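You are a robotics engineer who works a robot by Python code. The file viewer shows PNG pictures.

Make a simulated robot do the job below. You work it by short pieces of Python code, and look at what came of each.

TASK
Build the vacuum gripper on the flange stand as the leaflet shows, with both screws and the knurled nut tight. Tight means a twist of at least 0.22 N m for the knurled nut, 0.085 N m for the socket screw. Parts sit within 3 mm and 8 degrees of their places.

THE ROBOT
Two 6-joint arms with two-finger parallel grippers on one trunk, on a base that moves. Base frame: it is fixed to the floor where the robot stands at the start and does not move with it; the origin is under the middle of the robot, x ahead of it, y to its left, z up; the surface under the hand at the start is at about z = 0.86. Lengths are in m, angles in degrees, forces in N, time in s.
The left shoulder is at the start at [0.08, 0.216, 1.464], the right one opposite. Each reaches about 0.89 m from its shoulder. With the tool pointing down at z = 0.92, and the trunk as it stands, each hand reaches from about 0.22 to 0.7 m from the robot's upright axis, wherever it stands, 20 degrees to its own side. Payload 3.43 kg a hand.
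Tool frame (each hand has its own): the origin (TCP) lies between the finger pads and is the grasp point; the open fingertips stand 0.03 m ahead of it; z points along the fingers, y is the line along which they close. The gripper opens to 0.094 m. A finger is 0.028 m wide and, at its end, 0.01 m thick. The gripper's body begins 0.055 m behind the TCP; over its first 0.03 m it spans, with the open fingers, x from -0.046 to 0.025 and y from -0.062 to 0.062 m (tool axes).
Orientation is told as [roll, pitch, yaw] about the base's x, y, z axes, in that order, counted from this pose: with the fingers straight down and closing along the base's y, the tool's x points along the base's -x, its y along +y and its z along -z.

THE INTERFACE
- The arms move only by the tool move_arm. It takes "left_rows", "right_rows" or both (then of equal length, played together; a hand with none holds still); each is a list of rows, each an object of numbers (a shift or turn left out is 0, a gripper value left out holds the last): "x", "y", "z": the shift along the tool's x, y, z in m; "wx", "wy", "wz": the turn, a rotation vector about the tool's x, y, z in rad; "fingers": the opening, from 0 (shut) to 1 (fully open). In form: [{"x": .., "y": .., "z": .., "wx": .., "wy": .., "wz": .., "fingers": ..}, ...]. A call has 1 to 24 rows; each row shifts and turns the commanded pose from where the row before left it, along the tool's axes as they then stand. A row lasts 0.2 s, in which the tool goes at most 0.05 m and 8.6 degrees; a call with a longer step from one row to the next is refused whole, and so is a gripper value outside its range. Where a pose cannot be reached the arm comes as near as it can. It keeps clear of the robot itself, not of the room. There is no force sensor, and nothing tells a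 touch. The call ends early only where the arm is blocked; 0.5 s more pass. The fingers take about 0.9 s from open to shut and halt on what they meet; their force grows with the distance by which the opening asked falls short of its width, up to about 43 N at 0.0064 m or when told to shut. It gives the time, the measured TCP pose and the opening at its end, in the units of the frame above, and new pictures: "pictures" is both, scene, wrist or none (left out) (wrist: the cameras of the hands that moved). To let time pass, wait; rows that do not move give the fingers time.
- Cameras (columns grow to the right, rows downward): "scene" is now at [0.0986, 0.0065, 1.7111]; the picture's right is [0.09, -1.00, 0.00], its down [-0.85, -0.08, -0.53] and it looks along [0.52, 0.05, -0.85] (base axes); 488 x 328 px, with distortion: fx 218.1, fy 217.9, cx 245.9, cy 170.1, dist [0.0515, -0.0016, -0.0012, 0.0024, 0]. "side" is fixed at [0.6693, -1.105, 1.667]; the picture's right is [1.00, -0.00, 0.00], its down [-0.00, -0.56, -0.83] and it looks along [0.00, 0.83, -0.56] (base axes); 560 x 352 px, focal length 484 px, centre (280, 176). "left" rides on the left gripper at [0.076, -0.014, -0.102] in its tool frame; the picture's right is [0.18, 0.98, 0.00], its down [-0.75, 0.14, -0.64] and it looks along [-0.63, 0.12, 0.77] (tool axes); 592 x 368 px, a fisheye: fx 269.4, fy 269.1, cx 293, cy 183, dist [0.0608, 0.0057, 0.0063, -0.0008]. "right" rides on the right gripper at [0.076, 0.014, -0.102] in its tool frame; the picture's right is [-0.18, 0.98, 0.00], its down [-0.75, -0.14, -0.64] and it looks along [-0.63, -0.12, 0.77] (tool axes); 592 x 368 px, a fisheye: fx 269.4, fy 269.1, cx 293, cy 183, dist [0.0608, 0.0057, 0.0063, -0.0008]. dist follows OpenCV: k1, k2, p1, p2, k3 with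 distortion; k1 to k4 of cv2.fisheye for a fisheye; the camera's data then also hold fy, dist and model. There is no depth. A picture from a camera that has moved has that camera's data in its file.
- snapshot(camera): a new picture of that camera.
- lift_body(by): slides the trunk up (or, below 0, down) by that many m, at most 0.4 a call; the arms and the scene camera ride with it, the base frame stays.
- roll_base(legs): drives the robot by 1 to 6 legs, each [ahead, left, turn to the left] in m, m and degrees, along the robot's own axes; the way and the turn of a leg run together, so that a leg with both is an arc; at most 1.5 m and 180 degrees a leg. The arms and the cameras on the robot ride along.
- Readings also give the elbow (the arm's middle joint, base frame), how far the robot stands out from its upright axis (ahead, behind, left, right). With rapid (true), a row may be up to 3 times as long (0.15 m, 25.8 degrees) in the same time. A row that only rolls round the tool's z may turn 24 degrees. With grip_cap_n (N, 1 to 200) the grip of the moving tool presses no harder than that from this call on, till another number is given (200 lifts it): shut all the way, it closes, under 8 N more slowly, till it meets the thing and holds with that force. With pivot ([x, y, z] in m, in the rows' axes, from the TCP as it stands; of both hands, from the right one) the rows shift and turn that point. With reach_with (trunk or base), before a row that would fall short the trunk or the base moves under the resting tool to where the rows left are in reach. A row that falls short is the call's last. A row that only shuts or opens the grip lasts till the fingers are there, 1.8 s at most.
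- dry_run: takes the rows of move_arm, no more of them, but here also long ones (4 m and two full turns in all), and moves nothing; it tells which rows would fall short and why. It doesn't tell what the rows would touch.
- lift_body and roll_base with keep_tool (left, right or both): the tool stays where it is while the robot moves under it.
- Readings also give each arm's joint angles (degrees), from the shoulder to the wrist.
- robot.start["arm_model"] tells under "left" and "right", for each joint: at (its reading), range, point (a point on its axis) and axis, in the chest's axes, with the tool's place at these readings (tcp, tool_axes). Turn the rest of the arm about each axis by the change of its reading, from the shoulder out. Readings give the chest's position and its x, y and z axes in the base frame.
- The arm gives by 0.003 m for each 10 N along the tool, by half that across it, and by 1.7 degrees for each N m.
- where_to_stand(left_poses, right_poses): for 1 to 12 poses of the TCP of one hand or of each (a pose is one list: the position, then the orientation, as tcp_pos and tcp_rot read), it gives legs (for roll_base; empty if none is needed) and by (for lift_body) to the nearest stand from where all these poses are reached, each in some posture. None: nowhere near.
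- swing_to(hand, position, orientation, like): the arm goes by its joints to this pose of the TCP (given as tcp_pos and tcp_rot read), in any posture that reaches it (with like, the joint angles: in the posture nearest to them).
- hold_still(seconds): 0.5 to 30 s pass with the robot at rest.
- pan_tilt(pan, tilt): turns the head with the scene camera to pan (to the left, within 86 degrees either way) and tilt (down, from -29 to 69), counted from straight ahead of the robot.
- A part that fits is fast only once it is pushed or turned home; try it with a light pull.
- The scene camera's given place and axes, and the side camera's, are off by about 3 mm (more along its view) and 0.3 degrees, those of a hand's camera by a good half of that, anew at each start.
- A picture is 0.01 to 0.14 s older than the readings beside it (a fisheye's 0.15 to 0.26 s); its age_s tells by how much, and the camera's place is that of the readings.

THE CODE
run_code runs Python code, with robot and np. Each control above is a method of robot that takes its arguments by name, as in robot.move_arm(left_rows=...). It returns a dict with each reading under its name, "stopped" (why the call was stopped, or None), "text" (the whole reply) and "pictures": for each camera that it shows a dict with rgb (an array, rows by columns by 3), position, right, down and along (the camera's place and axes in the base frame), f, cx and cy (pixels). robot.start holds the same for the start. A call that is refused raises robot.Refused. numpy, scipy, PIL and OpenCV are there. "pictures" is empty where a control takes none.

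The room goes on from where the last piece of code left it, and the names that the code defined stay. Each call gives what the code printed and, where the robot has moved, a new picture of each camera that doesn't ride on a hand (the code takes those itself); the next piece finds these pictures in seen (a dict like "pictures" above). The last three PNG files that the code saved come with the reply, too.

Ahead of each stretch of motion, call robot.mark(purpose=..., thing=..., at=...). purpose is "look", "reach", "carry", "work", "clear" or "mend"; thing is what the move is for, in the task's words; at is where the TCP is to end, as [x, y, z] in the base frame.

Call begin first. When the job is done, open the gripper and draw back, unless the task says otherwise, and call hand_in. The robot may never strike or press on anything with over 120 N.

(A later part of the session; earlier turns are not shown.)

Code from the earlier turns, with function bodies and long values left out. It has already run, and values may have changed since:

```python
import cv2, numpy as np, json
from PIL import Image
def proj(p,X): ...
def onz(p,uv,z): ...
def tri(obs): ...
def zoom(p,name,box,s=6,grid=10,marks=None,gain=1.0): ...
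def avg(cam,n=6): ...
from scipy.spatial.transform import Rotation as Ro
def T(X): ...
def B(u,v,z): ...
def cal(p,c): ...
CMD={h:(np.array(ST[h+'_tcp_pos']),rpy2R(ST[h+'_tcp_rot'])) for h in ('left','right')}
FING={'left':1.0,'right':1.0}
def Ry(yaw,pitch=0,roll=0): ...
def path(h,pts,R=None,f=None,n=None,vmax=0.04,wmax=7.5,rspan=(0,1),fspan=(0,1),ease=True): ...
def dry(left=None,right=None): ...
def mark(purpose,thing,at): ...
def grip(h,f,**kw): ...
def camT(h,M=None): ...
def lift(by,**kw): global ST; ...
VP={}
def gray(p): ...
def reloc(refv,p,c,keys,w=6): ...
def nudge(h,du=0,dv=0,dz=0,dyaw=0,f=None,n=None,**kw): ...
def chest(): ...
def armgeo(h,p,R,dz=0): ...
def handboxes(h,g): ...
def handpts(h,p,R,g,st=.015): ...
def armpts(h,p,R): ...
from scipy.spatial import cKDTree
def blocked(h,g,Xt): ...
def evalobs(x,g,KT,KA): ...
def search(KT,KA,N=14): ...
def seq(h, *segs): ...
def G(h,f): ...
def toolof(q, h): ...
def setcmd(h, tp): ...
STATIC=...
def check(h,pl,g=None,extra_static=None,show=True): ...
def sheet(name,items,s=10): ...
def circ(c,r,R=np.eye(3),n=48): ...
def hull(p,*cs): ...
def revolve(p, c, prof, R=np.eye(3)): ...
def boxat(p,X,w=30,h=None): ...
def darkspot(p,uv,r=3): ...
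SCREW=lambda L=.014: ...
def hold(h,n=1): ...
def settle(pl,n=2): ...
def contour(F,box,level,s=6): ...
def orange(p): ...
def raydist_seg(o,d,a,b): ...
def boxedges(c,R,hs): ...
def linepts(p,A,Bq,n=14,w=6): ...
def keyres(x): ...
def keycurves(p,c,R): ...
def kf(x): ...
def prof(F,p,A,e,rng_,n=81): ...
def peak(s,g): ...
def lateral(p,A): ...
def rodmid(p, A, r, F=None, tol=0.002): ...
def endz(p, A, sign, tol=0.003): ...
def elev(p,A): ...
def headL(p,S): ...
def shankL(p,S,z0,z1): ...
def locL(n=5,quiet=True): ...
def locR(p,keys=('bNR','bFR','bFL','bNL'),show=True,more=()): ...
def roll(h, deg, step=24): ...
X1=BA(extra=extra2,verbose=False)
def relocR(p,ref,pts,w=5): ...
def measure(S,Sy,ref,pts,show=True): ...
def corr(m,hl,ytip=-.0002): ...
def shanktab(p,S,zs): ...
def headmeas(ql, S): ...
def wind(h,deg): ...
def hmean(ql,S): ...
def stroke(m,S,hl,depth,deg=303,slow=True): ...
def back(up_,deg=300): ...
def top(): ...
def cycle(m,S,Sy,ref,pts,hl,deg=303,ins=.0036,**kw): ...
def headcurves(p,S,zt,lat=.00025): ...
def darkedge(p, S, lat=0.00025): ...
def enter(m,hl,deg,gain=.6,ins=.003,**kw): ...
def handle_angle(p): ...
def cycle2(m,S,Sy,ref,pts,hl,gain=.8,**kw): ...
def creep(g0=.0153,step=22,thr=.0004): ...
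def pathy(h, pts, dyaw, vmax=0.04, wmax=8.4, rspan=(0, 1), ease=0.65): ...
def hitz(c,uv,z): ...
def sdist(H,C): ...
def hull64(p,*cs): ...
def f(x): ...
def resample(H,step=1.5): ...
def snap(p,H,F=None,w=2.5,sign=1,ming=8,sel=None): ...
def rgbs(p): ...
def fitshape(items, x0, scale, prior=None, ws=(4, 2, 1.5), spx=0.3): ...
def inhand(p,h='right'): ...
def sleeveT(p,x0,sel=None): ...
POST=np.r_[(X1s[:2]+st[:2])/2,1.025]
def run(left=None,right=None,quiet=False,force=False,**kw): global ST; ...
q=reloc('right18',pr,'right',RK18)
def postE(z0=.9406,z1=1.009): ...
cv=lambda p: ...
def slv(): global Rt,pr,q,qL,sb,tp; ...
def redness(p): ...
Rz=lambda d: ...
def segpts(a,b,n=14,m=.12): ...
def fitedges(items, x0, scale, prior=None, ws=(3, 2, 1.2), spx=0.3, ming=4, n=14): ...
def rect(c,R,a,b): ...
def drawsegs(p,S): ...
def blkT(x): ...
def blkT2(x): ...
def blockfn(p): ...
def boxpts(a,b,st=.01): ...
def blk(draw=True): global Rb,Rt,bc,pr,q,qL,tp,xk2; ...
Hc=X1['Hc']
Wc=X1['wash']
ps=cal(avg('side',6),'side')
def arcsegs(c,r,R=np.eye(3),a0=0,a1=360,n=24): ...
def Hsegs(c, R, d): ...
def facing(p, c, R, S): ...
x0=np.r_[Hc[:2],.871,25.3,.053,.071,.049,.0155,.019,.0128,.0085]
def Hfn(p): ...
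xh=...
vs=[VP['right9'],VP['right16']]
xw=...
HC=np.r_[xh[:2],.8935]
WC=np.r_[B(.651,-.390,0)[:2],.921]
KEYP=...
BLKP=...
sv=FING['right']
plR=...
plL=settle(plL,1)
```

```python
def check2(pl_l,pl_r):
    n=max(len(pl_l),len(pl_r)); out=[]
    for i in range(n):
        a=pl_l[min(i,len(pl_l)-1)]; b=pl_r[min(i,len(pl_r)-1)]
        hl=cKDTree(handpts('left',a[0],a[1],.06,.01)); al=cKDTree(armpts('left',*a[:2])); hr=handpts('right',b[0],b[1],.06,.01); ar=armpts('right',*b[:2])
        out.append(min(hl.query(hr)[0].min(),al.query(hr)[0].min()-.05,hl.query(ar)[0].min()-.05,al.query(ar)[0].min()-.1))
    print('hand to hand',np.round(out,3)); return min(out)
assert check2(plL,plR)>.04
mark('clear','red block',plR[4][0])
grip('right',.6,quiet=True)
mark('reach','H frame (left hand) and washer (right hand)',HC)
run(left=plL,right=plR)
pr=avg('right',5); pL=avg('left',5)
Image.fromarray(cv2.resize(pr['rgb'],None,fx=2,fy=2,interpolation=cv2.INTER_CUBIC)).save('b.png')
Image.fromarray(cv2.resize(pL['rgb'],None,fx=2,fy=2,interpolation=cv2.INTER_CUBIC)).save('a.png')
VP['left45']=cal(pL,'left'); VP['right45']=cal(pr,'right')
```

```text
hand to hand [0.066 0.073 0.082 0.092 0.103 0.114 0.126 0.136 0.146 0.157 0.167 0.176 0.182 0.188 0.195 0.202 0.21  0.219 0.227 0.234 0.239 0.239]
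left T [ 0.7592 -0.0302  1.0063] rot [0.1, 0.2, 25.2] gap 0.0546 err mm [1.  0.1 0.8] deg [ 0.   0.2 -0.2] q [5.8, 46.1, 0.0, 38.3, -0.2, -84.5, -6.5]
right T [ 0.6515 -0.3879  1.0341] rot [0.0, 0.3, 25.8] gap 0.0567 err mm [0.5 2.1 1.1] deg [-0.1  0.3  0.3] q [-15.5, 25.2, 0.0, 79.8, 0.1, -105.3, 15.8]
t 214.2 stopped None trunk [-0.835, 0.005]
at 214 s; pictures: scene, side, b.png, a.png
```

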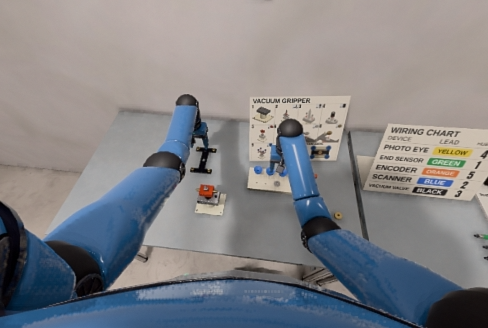

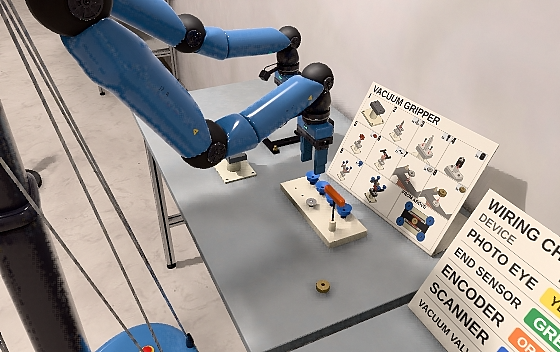

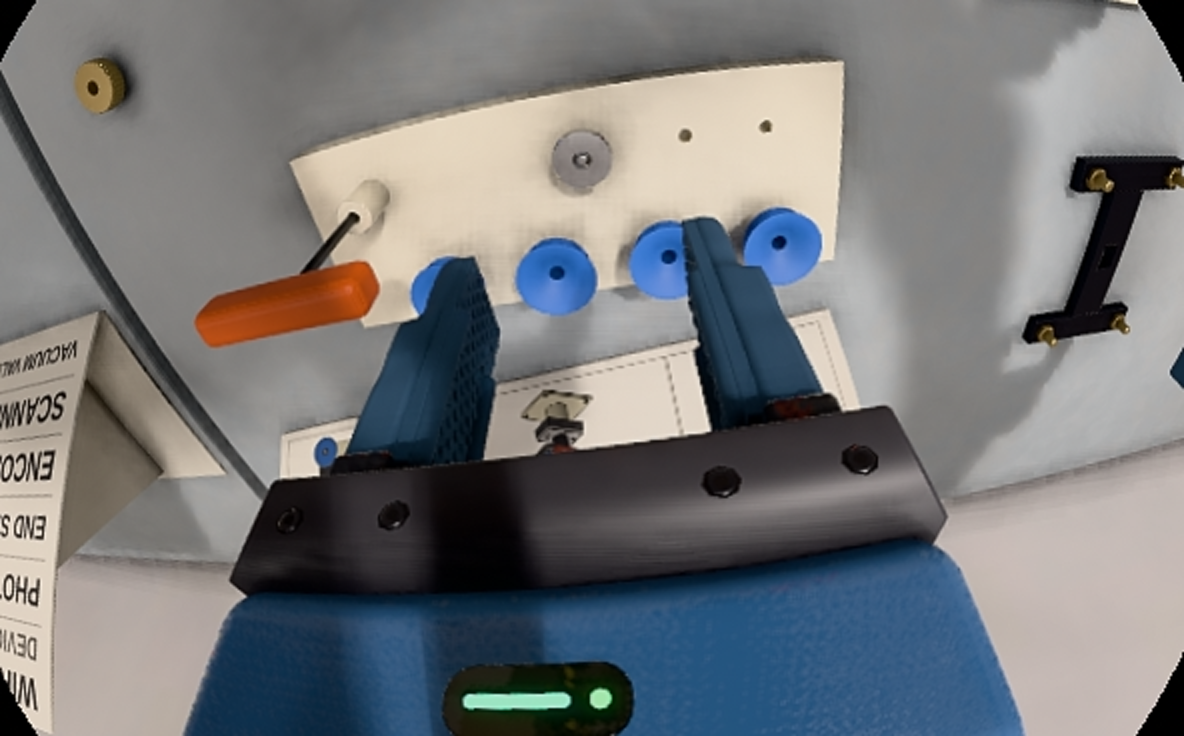

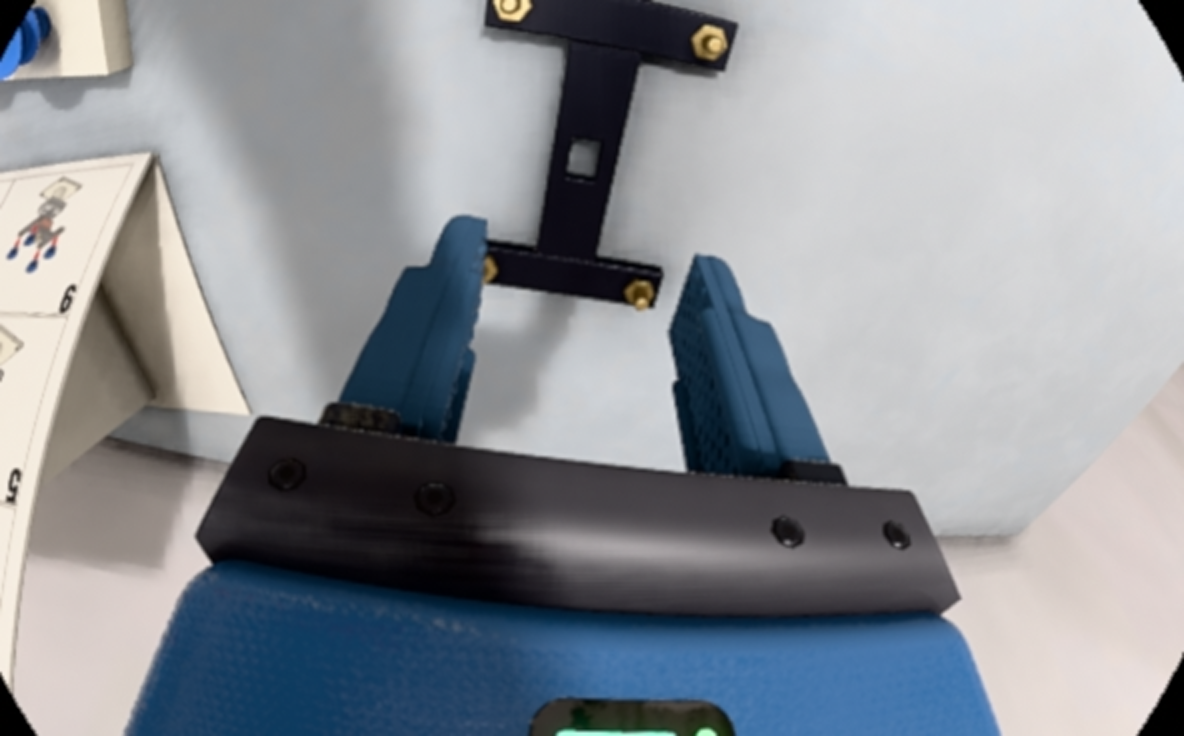

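```python
p=VP['right45']
for z in (.985,.997): print(z,T(onz(p,np.array([189.5,143.]),z)[0]),T(onz(p,np.array([98,165.]),z)[0]))
ps=cal(avg('side',5),'side')
Xe,r_=tri([(p,np.array([188.5,142.])),(ps,np.array([324.5,186.5]))]); print(T(Xe),r_)
# where the hand's black rail ends, in the tool frame
c=camT('right'); print(np.round(onz(c,np.array([[136.,241.],[116,289],[445,204],[472,258]]),-.055),4))
sheet('a.png',[(ps,np.array([290,150,370,230]),[proj(ps,np.array([Xe]))],1.0)],9)
```

```text
0.985 [ 0.6517 -0.4614  0.985 ] [ 0.6525 -0.5498  0.985 ]
0.997 [ 0.6457 -0.4547  0.997 ] [ 0.6464 -0.5362  0.997 ]
[ 0.6487 -0.4604  0.9867] [array([-0.11, -1.75]), array([ 0.4 , -0.27])]
[[ 0.022  -0.0484 -0.055 ]
 [-0.0109 -0.0853 -0.055 ]
 [ 0.0215  0.0481 -0.055 ]
 [-0.0123  0.0676 -0.055 ]]
at 214 s; pictures: a.png
```

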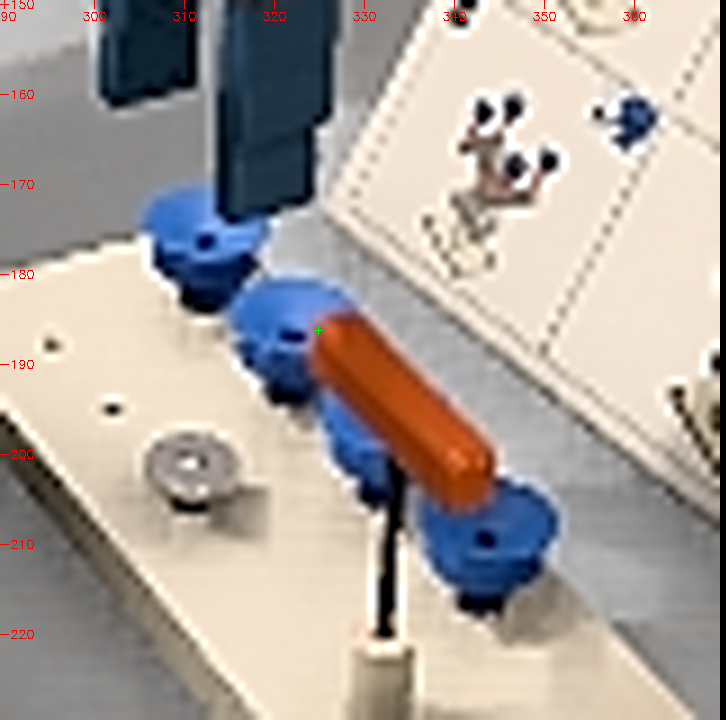

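```python
lift(-.10)
pr=avg('right',5); pL=avg('left',5)
cL=inhand(pL,'left'); cR=inhand(pr,'right')
Image.fromarray(cv2.resize(pr['rgb'],None,fx=2,fy=2,interpolation=cv2.INTER_CUBIC)).save('b.png')
Image.fromarray(cv2.resize(pL['rgb'],None,fx=2,fy=2,interpolation=cv2.INTER_CUBIC)).save('a.png')
VP['left46']=cal(pL,'left'); VP['right46']=cal(pr,'right')
```

```text
left T [ 0.7581 -0.0311  0.9059] rot [0.1, 0.1, 25.2] gap 0.0546 err mm [-0.1 -0.8  0.4] deg [ 0.   0.1 -0.2] q [5.8, 45.9, 0.0, 38.7, -0.2, -84.7, -6.6]
right T [ 0.6508 -0.3896  0.9327] rot [0.0, 0.2, 25.8] gap 0.0567 err mm [-0.2  0.4 -0.3] deg [-0.1  0.2  0.3] q [-15.5, 25.2, 0.0, 79.9, 0.1, -105.3, 15.7]
t 215.9 stopped None trunk [-0.735, 0.105]
at 216 s; pictures: scene, side, b.png, a.png
```

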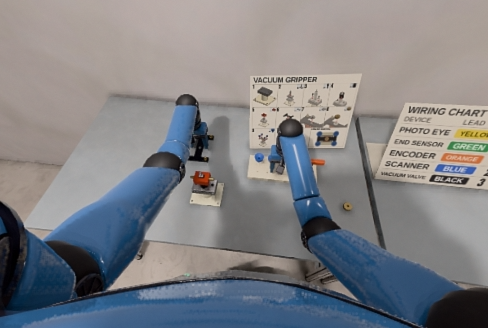

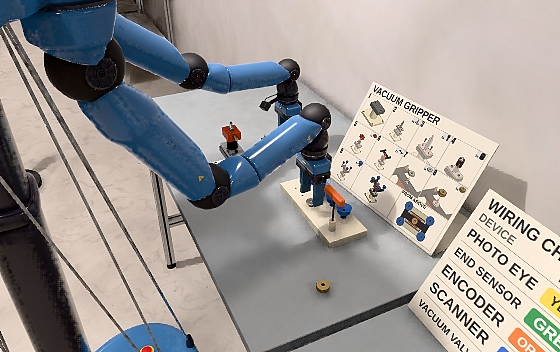

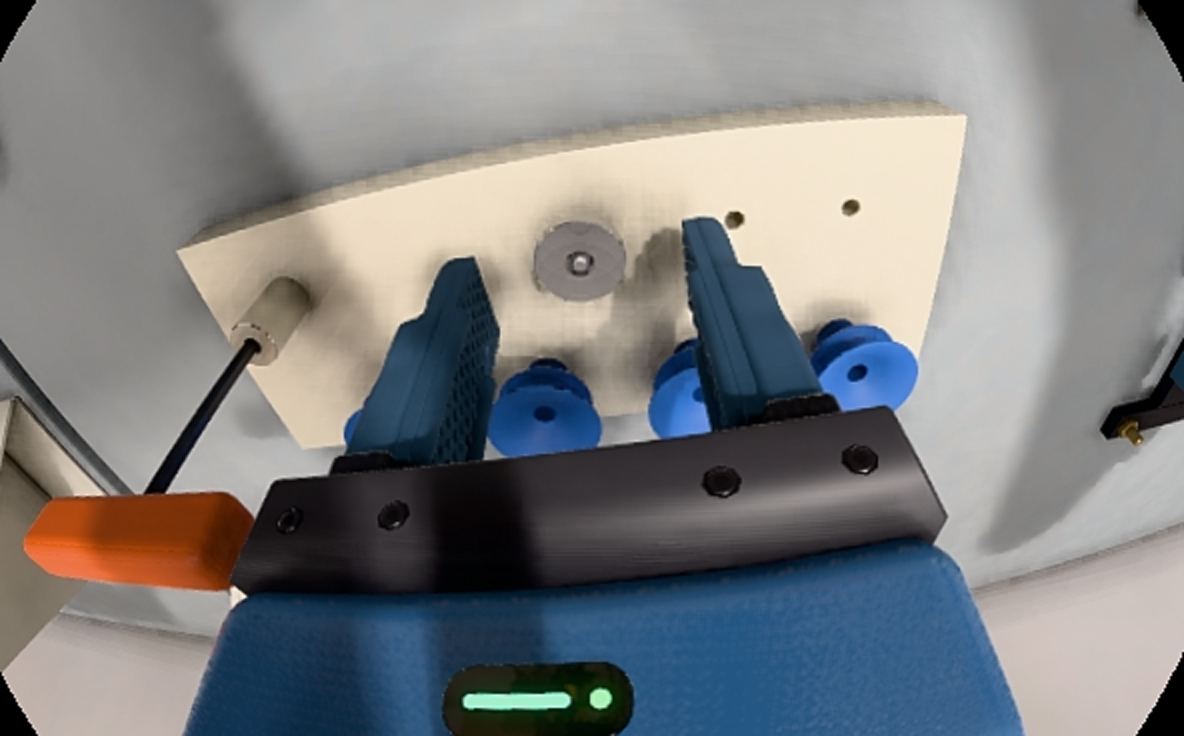

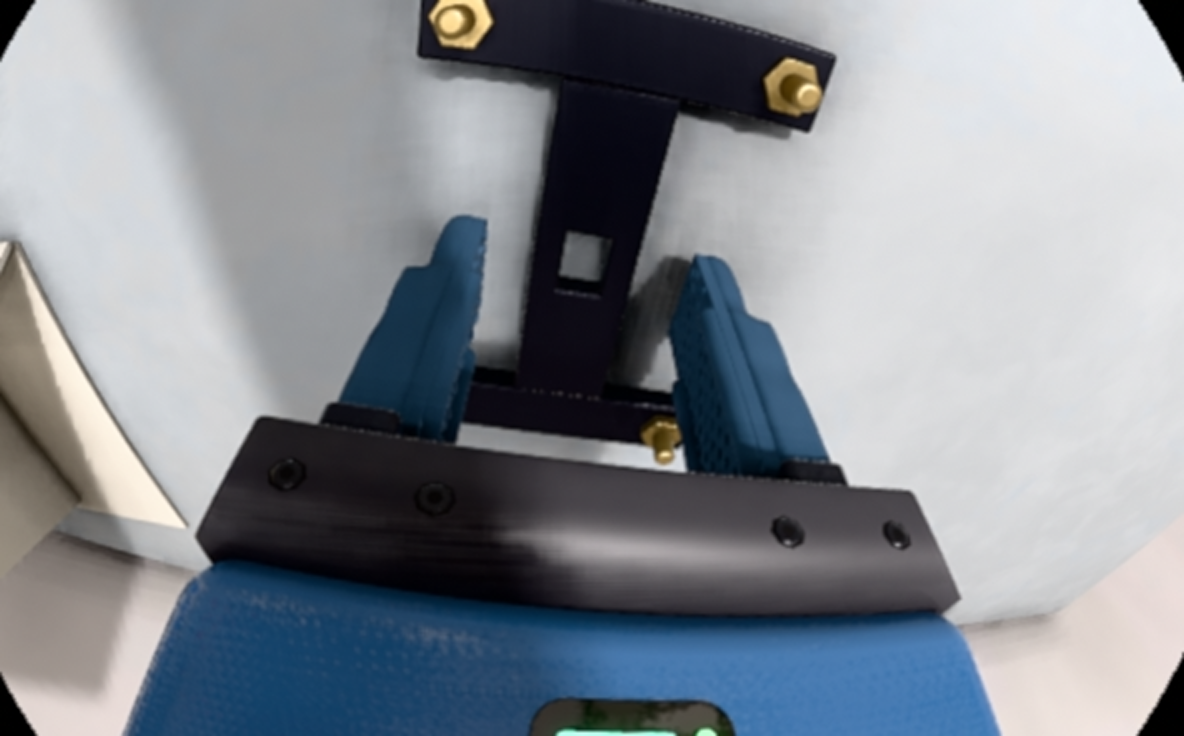

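```python
def shifted(c,d,rgb): 
    o=dict(c); o['position']=c['position']+np.array(d); o['rgb']=rgb; return o
cL0=shifted(cL,[0,0,-.1004],VP['left45']['rgb']); cR0=shifted(cR,[0,0,-.1008],VP['right45']['rgb'])
FL=np.diag([1.,-1,-1])
def HT(x): return x[:3],Ro.from_euler('zyx',x[3:6],degrees=True).as_matrix()@FL
def Hvis(p,x,d,th,idx,dx=np.zeros(3)):
    c_,R=HT(x); S=Hsegs(c_,R,d); fc=facing(p,c_,R,S)
    def fn(x,d,th,dx=np.zeros(3)):
        c_,R=HT(x); S=Hsegs(c_+dx,R,d)
        return [(S[i][0]-R[:,2]*th*fc[i],S[i][1]-R[:,2]*th*fc[i]) for i in idx]
    return fn
y0=np.r_[0,0,.0355,0,0,0,xh[4:11],0,0]
c_,R=HT(y0); S=Hsegs(c_,R,xh[4:10]); print([ (i,np.round(proj(cL,np.array([(a+b)/2]))[0])) for i,(a,b) in enumerate(S)])
print(facing(cL,c_,R,S))
```

```text
[(0, array([244.,  33.])), (1, array([210.,   7.])), (2, array([321.,   1.])), (3, array([412.,  49.])), (4, array([374.,  59.])), (5, array([317., 137.])), (6, array([324., 204.])), (7, array([343., 216.])), (8, array([274., 218.])), (9, array([206., 199.])), (10, array([231., 191.])), (11, array([266., 129.])), (12, array([295., 119.])), (13, array([303., 135.])), (14, array([289., 147.])), (15, array([281., 131.]))]
[np.False_, np.False_, np.True_, np.False_, np.False_, np.False_, np.True_, np.False_, np.False_, np.False_, np.True_, np.False_, np.False_, np.True_, np.True_, np.False_]
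at 216 s; pictures: none, as the robot has not moved
```

```python
f1=Hvis(cL,y0,xh[4:10],.0085,[0,1,3,4,5,11,12,13,14,15]); f0=Hvis(cL0,y0,xh[4:10],.0085,[0,3,4,5,6,7,8,11,12,13,14,15])
yH,e=fitedges([(cL,lambda y:f1(y,y[6:12],y[12])),(cL0,lambda y:f0(y,y[6:12],y[12],np.r_[y[13:15],0]))],y0,[1e-3]*3+[1]*3+[1e-3]*9,prior=lambda y:np.r_[y[4:6]/.15,y[13:15]/.0007,(y[12]-.0085)/.001],ws=(4,3,2,1.2),ming=10)
print(np.round(yH[:3]*1e3,2),np.round(yH[3:6],2),np.round(yH[6:]*1e3,2)); print(e)
sheet('a.png',[(cL,np.array([200,0,430,220]),drawsegs(cL,f1(yH,yH[6:12],yH[12])),1.8),(cL0,np.array([235,0,375,160]),drawsegs(cL0,f0(yH,yH[6:12],yH[12],np.r_[yH[13:15],0])),1.8)],4)
def washT(y,dx=np.zeros(3)):
    c_=y[:3]+dx
    return arcsegs(c_,y[3],a0=95,a1=265,n=12)+arcsegs(c_+[0,0,y[5]],y[3],a0=-70,a1=70,n=10)+arcsegs(c_,y[4],n=10)
yW,e=fitedges([(cR,washT),(cR0,lambda y:washT(y,np.r_[y[6:8],0]))],[0,0,.0375,.0138,.004,.003,0,0],[1e-3]*8,prior=lambda y:np.r_[y[6:8]/.001,(y[5]-.003)/.001],ws=(3,2,1.2),n=3)
print(np.round(yW*1e3,2))
sheet('b.png',[(cR,np.array([260,100,320,160]),drawsegs(cR,washT(yW)),1),(cR0,np.array([265,55,315,105]),drawsegs(cR0,washT(yW,np.r_[yW[6:8],0])),1)],13)
```

```text
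[-1.33  0.2  38.94] [-0.14  0.36  0.03] [52.27 73.35 51.11 15.   19.89 13.38  8.84 -1.34  0.17]
[(0, 0, 13, 0.18), (0, 1, 9, -0.1), (0, 2, 14, 0.0), (0, 3, 10, -0.31), (0, 4, 8, 0.02), (0, 5, 12, 0.12), (0, 6, 14, -0.0), (0, 7, 4, -0.2), (0, 8, 14, 0.04), (0, 9, 11, 0.12), (1, 0, 14, -0.02), (1, 1, 14, 0.11), (1, 2, 9, 0.02), (1, 3, 14, -0.15), (1, 4, 14, 0.09), (1, 5, 14, -0.02), (1, 6, 14, -0.05), (1, 7, 14, -0.08), (1, 8, 12, -0.05), (1, 9, 13, -0.05), (1, 10, 14, -0.01), (1, 11, 13, 0.0)]
[-2.75 -2.01 43.61 14.17  2.27  0.38  0.57 -0.04]
at 216 s; pictures: a.png, b.png
```

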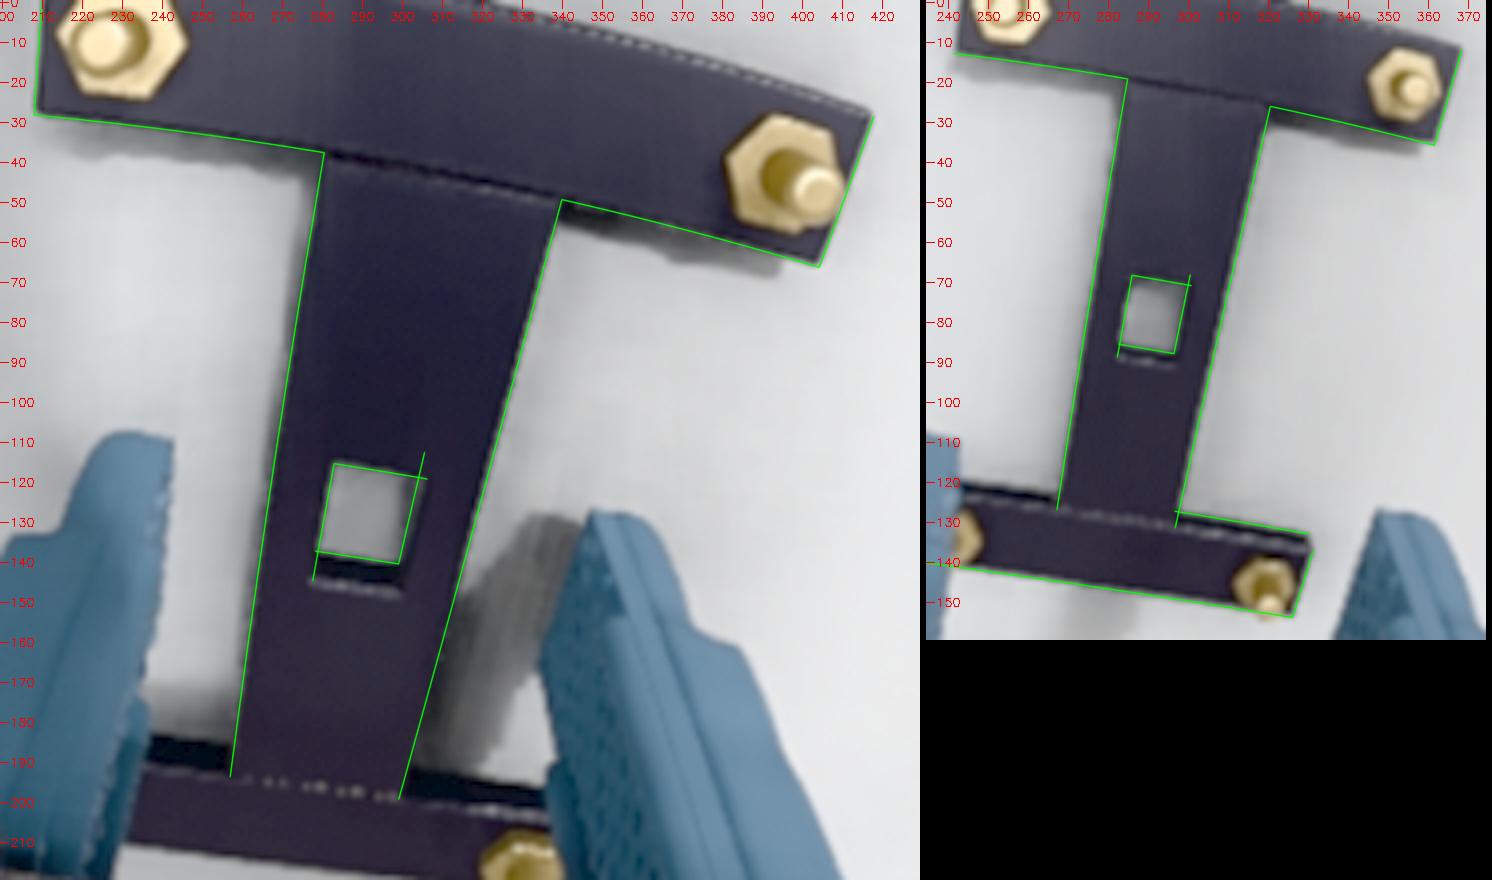

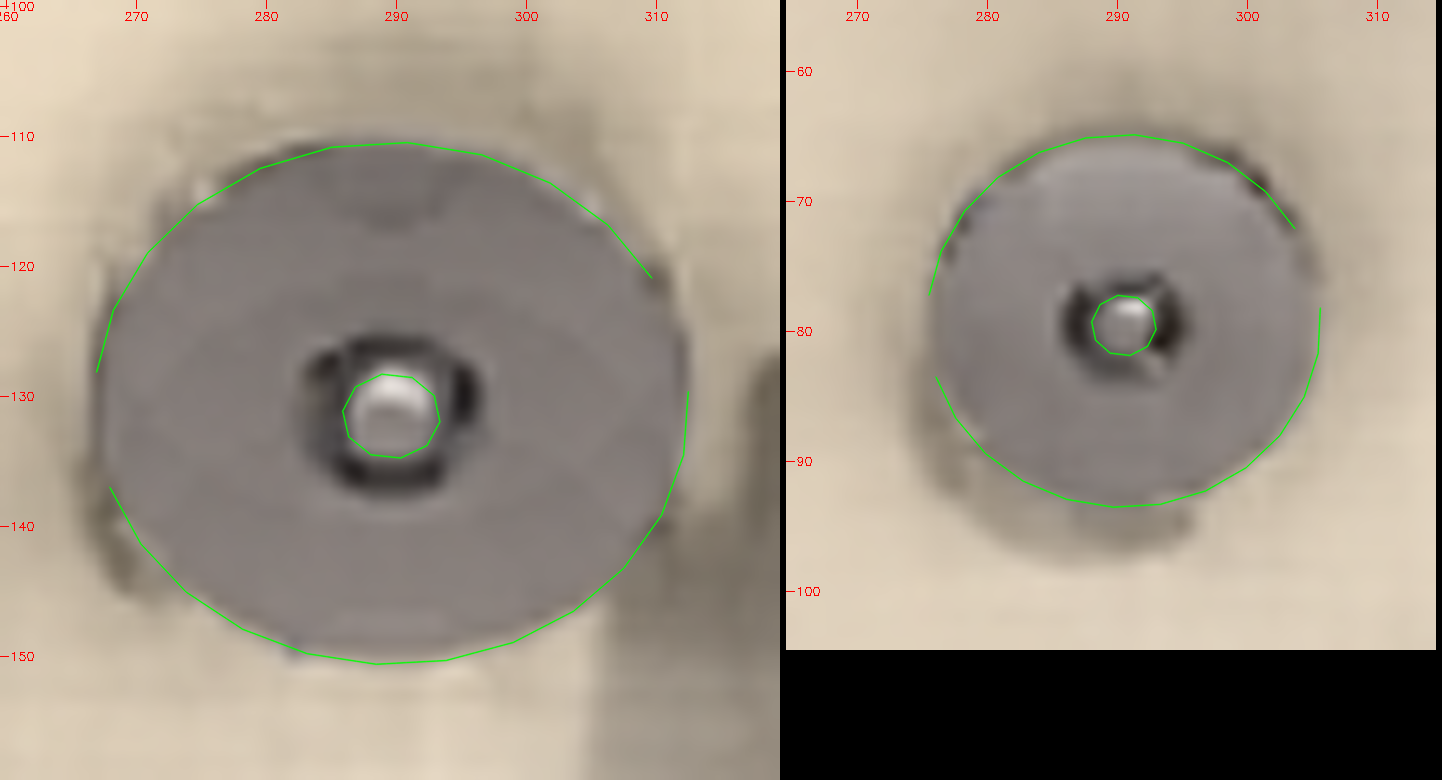

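```python
pl_=CMD['left'][0]+CMD['left'][1]@np.array([-.0012,.0002,.0158]); pr_=CMD['right'][0]+CMD['right'][1]@np.array([-.0018,-.0017,.0174])
run(left=settle(path('left',[pl_],n=3),1),right=settle(path('right',[pr_],n=3),1))
pr=avg('right',5); pL=avg('left',5); cL2=inhand(pL,'left'); cR2=inhand(pr,'right')
dH=yH[6:12].copy(); thH=yH[12]
y1=yH[:6]-[-.0012,.0002,.0158,0,0,0]
fH=Hvis(cL2,y1,dH,thH,[0,3,4,5,11,12,13,14,15])
y1,e=fitedges([(cL2,lambda y:fH(y,dH,thH))],y1,[1e-3]*3+[1]*3,prior=lambda y:np.r_[y[4:6]/.2],ws=(4,3,2,1.2),ming=10); print(np.round(y1[:3]*1e3,2),np.round(y1[3:],2),e)
def washT(y): return arcsegs(y[:3],.014,a0=110,a1=250,n=10)+arcsegs(y[:3],.014,a0=-70,a1=70,n=10)
w1,e=fitedges([(cR2,washT)],[0,0,.0245],[1e-3]*3,ws=(3,2,1.2),n=3); print(np.round(w1*1e3,2))
sheet('a.png',[(cL2,np.array([200,0,430,220]),drawsegs(cL2,fH(y1,dH,thH)),1.8),(cR2,np.array([220,90,380,200]),drawsegs(cR2,washT(w1)),1.2)],4)
```

```text
left T [ 0.7595 -0.0313  0.8904] rot [0.0, 0.1, 25.2] gap 0.0546 err mm [ 0.2 -1.3  0.7] deg [-0.   0.1 -0.2] q [5.9, 47.9, 0.0, 31.9, -0.2, -79.9, -6.7]
right T [ 0.6537 -0.3913  0.9146] rot [0.0, 0.3, 25.8] gap 0.0567 err mm [ 0.9  0.4 -1. ] deg [-0.1  0.3  0.3] q [-15.2, 25.2, 0.0, 76.7, 0.1, -102.2, 15.5]
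t 216.9 stopped None trunk [-0.735, 0.105]
[-1.55 -0.   22.77] [-0.26  0.25 -0.01] [(0, 0, 13, 0.04), (0, 1, 12, -0.02), (0, 2, 11, -0.01), (0, 3, 8, 0.13), (0, 4, 10, 0.06), (0, 5, 13, 0.04), (0, 7, 14, -0.05), (0, 8, 11, 0.05)]
[ 1.14  0.49 22.9 ]
at 217 s; pictures: scene, side, a.png
```

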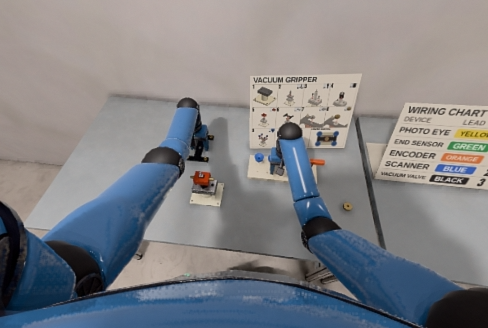

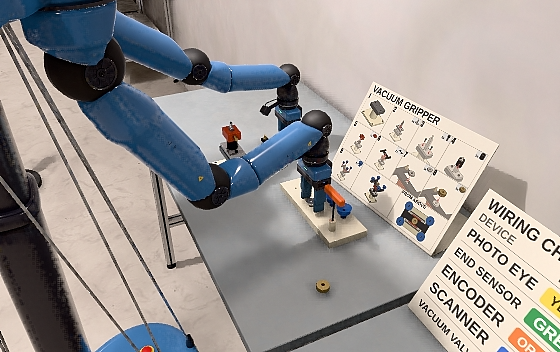

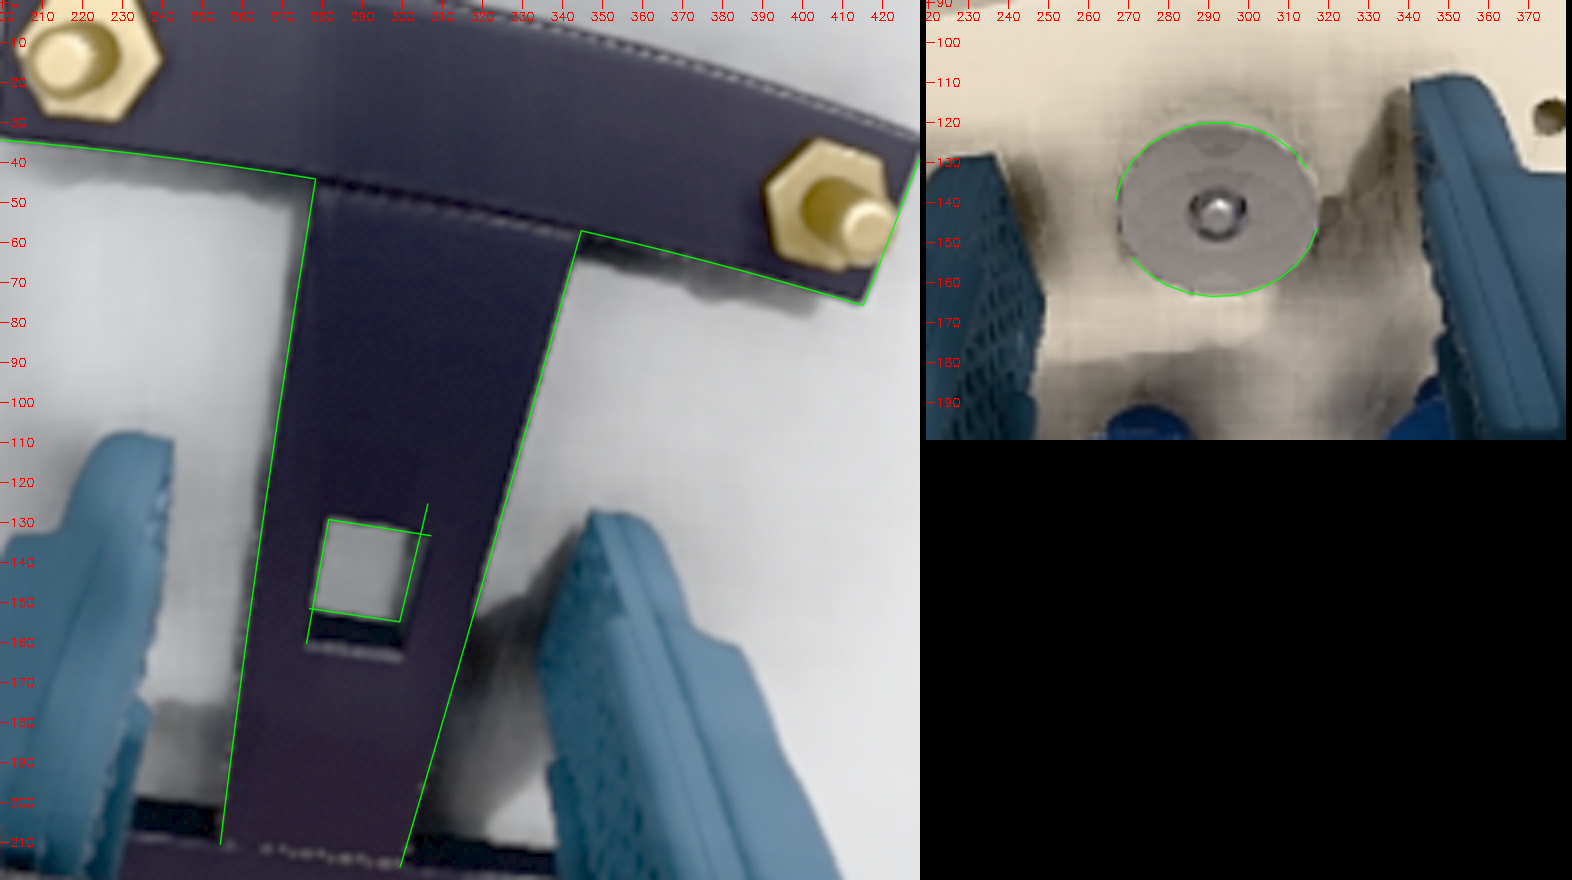

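```python
run(left=[(*CMD['left'],0.0)],right=[(*CMD['right'],0.0)],grip_cap_n=22)
pr=avg('right',5); pL=avg('left',5); cL2=inhand(pL,'left'); cR2=inhand(pr,'right')
fH=Hvis(cL2,y1,dH,thH,[0,3,4,12,13,14,15]); 
def fH2(y):
    c_,R=HT(y); S=Hsegs(c_,R,dH); return fH(y,dH,thH)+[(S[5][0],S[5][0]+(S[5][1]-S[5][0])*.3),(S[11][1],S[11][1]+(S[11][0]-S[11][1])*.3)]
y2,e=fitedges([(cL2,fH2)],y1,[1e-3]*3+[1]*3,prior=lambda y:np.r_[y[4:6]/.3],ws=(4,3,2,1.2),ming=10); print(np.round(y2[:3]*1e3,2),np.round(y2[3:],2),e)
def washT(y): return arcsegs(y[:3],.014,a0=130,a1=230,n=8)+arcsegs(y[:3],.014,a0=-55,a1=55,n=8)+arcsegs(y[:3],.0043,n=10)
w2,e=fitedges([(cR2,washT)],w1,[1e-3]*3,ws=(1.5,1.2),n=3); print(np.round(w2*1e3,2))
sheet('a.png',[(cL2,np.array([200,0,430,220]),drawsegs(cL2,fH2(y2)),1.8),(cR2,np.array([220,90,380,200]),drawsegs(cR2,washT(w2)),1.2)],4)
zoom(cR2,'b.png',(245,100,345,180),11)
```

```text
left T [ 0.7594 -0.0314  0.8903] rot [0.1, 0.2, 25.3] gap 0.0299 err mm [ 0.  -1.3  0.6] deg [ 0.   0.2 -0.1] q [5.9, 48.1, 0.0, 31.5, 0.0, -79.8, -6.8]
right T [ 0.653  -0.3908  0.9167] rot [0.0, 0.3, 25.8] gap 0.0272 err mm [0.2 0.9 1.1] deg [-0.1  0.3  0.3] q [-15.2, 25.2, 0.0, 76.9, 0.2, -102.3, 15.5]
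t 218.9 stopped None trunk [-0.735, 0.105]
[-1.43  0.22 22.36] [-0.27  0.35 -0.07] [(0, 0, 13, 0.1), (0, 1, 12, 0.02), (0, 2, 11, -0.08), (0, 3, 13, 0.15), (0, 4, 2, -0.48), (0, 5, 14, 0.02), (0, 6, 11, 0.06), (0, 7, 14, 0.01), (0, 8, 14, -0.03)]
[ 1.2   0.49 21.85]
at 219 s; pictures: scene, side, a.png, b.png
```

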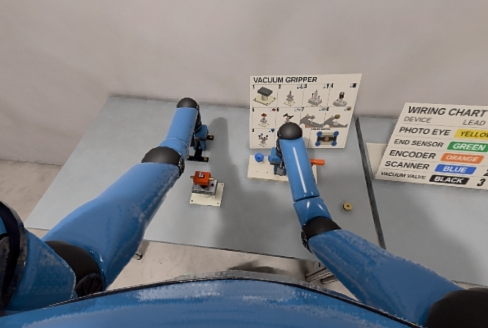

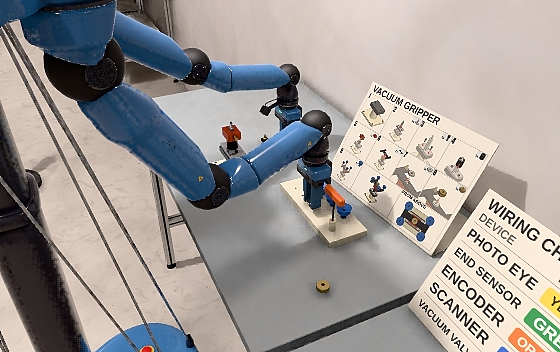

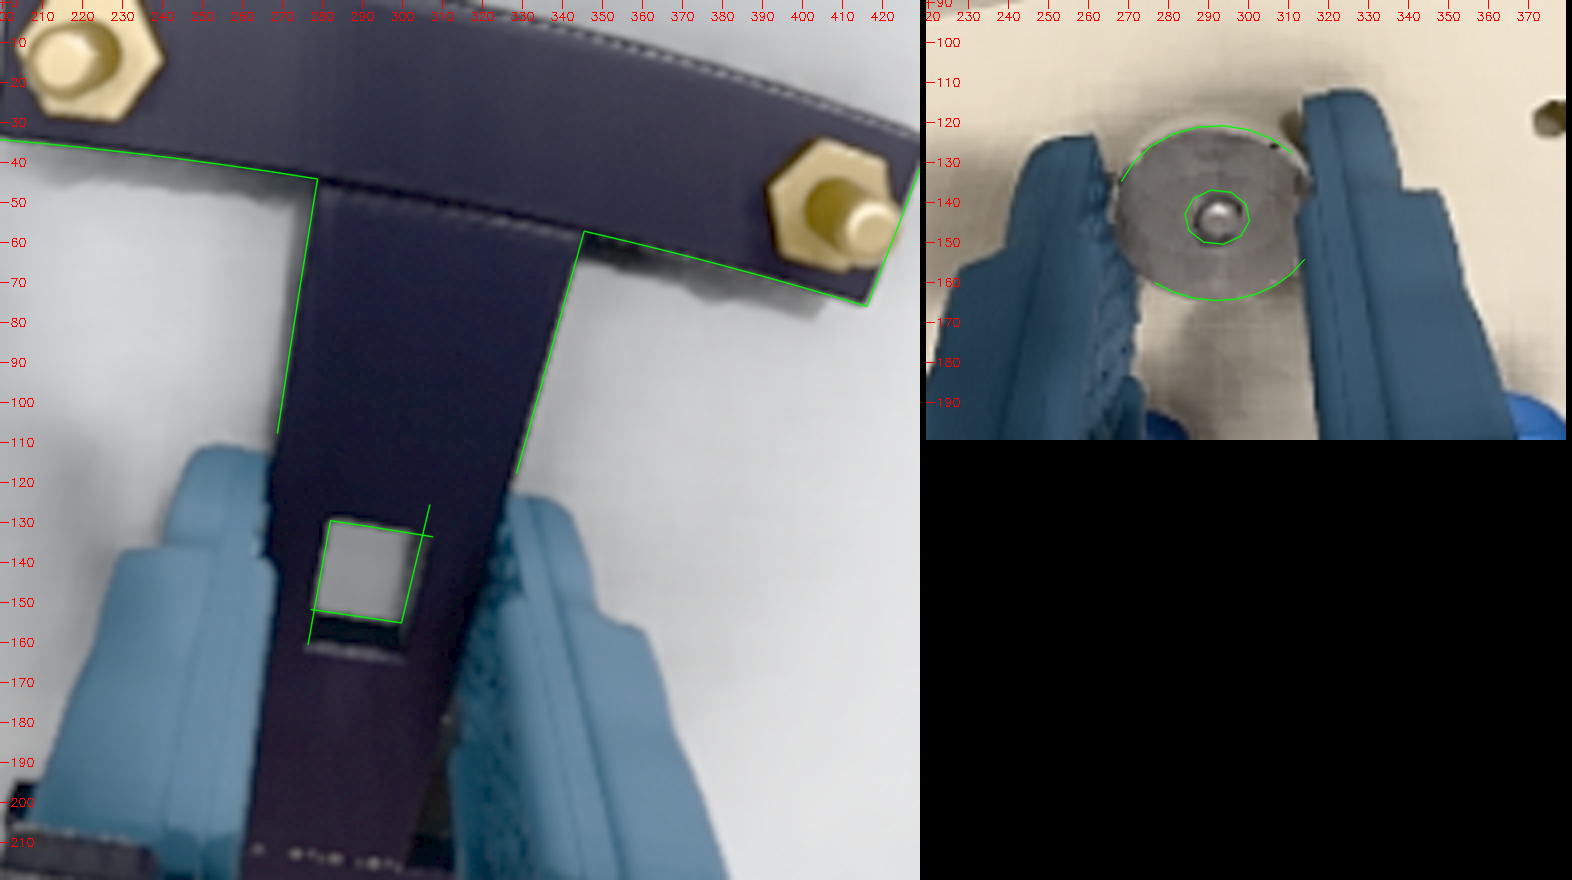

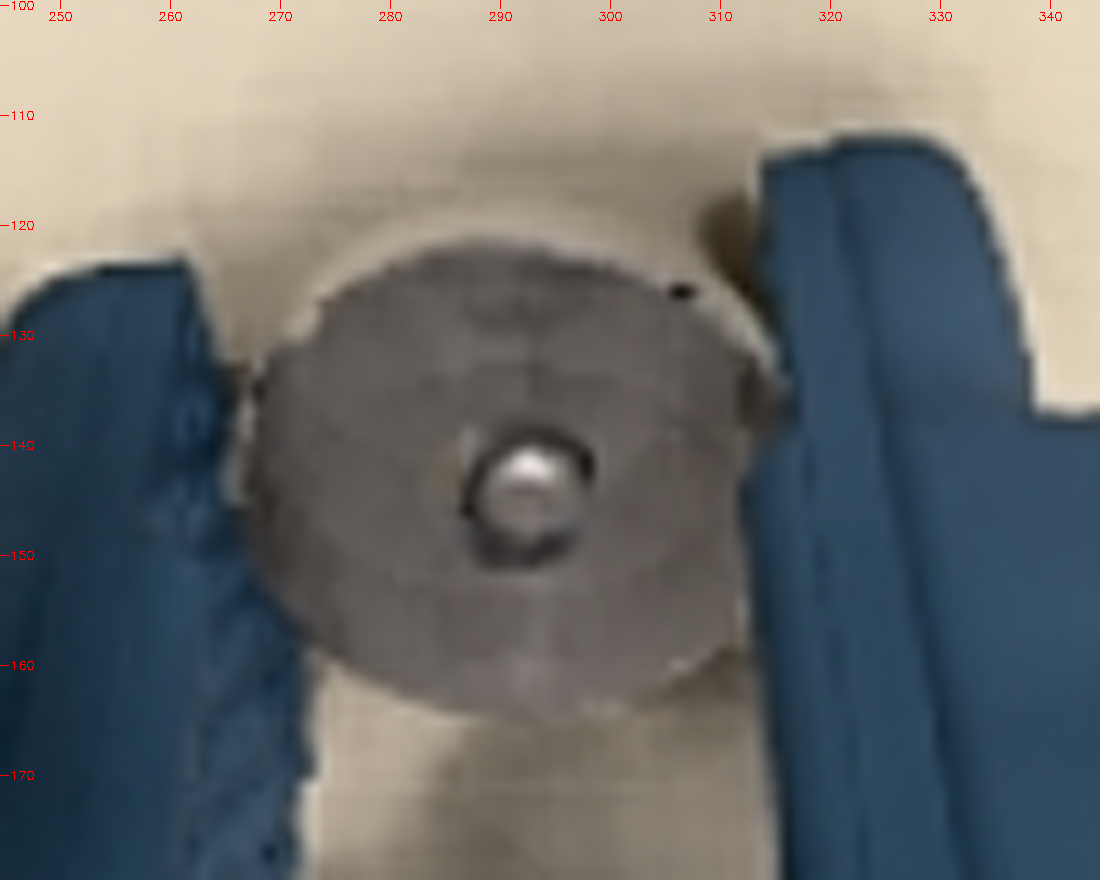

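```python
mark('carry','H frame',np.r_[POST[:2],1.033])
lift(.103)
pr=avg('right',5); pL=avg('left',5); cL2=inhand(pL,'left'); cR2=inhand(pr,'right')
y2,e=fitedges([(cL2,fH2)],y2,[1e-3]*3+[1]*3,prior=lambda y:np.r_[y[4:6]/.5],ws=(3,2,1.2),ming=10); print(np.round(y2[:3]*1e3,2),np.round(y2[3:],2),e)
w2,e=fitedges([(cR2,washT)],w2,[1e-3]*3,ws=(1.5,1.2),n=3); print(np.round(w2*1e3,2))
sheet('a.png',[(cL2,np.array([200,0,430,220]),drawsegs(cL2,fH2(y2)),1.8),(cR2,np.array([220,30,380,200]),drawsegs(cR2,washT(w2)),1.2)],4)
zoom(cR2,'b.png',(245,100,345,180),11)
tiltu=lambda th,R:Ro.from_rotvec(-np.array(B(0,1,0))*th,degrees=True).as_matrix()@R
for th in (0,2,3,4,5): print(th,[ (z,round(armgeo('left',np.r_[POST[:2],z],tiltu(th,Ry(115)))['j6'],1)) for z in (1.04,1.045,1.05,1.055,1.06,1.065,1.07)])
print(T(tiltu(4,Ry(115))[:,2]))
```

```text
left T [ 0.76   -0.0303  0.9928] rot [0.1, 0.3, 25.3] gap 0.0299 err mm [ 0.6 -0.3  0.1] deg [-0.   0.3 -0.1] q [5.9, 48.0, 0.0, 31.8, 0.0, -79.9, -6.8]
right T [ 0.654  -0.3921  1.0178] rot [0.1, 0.4, 26.0] gap 0.0272 err mm [ 1.2 -0.4 -0.8] deg [-0.1  0.4  0.5] q [-15.3, 25.0, 0.0, 77.0, 0.2, -102.3, 15.5]
t 220.8 stopped None trunk [-0.838, 0.002]
[-1.55  0.23 22.56] [-0.18  0.17 -0.24] [(0, 0, 14, 0.04), (0, 1, 12, 0.07), (0, 2, 14, -0.0), (0, 3, 14, 0.09), (0, 4, 12, -0.01), (0, 5, 14, 0.05), (0, 6, 11, 0.01), (0, 7, 14, -0.05), (0, 8, 14, 0.05)]
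[ 0.07 -0.35 23.24]
0 [(1.04, np.float64(114.4)), (1.045, np.float64(115.3)), (1.05, np.float64(116.2)), (1.055, np.float64(117.1)), (1.06, np.float64(118.0)), (1.065, np.float64(118.9)), (1.07, np.float64(119.7))]
2 [(1.04, np.float64(112.6)), (1.045, np.float64(113.5)), (1.05, np.float64(114.4)), (1.055, np.float64(115.3)), (1.06, np.float64(116.2)), (1.065, np.float64(117.1)), (1.07, np.float64(118.0))]
3 [(1.04, np.float64(111.7)), (1.045, np.float64(112.6)), (1.05, np.float64(113.5)), (1.055, np.float64(114.4)), (1.06, np.float64(115.3)), (1.065, np.float64(116.2)), (1.07, np.float64(117.1))]
4 [(1.04, np.float64(110.8)), (1.045, np.float64(111.7)), (1.05, np.float64(112.6)), (1.055, np.float64(113.5)), (1.06, np.float64(114.4)), (1.065, np.float64(115.3)), (1.07, np.float64(116.2))]
5 [(1.04, np.float64(109.8)), (1.045, np.float64(110.7)), (1.05, np.float64(111.6)), (1.055, np.float64(112.5)), (1.06, np.float64(113.4)), (1.065, np.float64(114.3)), (1.07, np.float64(115.2))]
[ 0.0698 -0.     -0.9976]
at 221 s; pictures: scene, side, a.png, b.png
```

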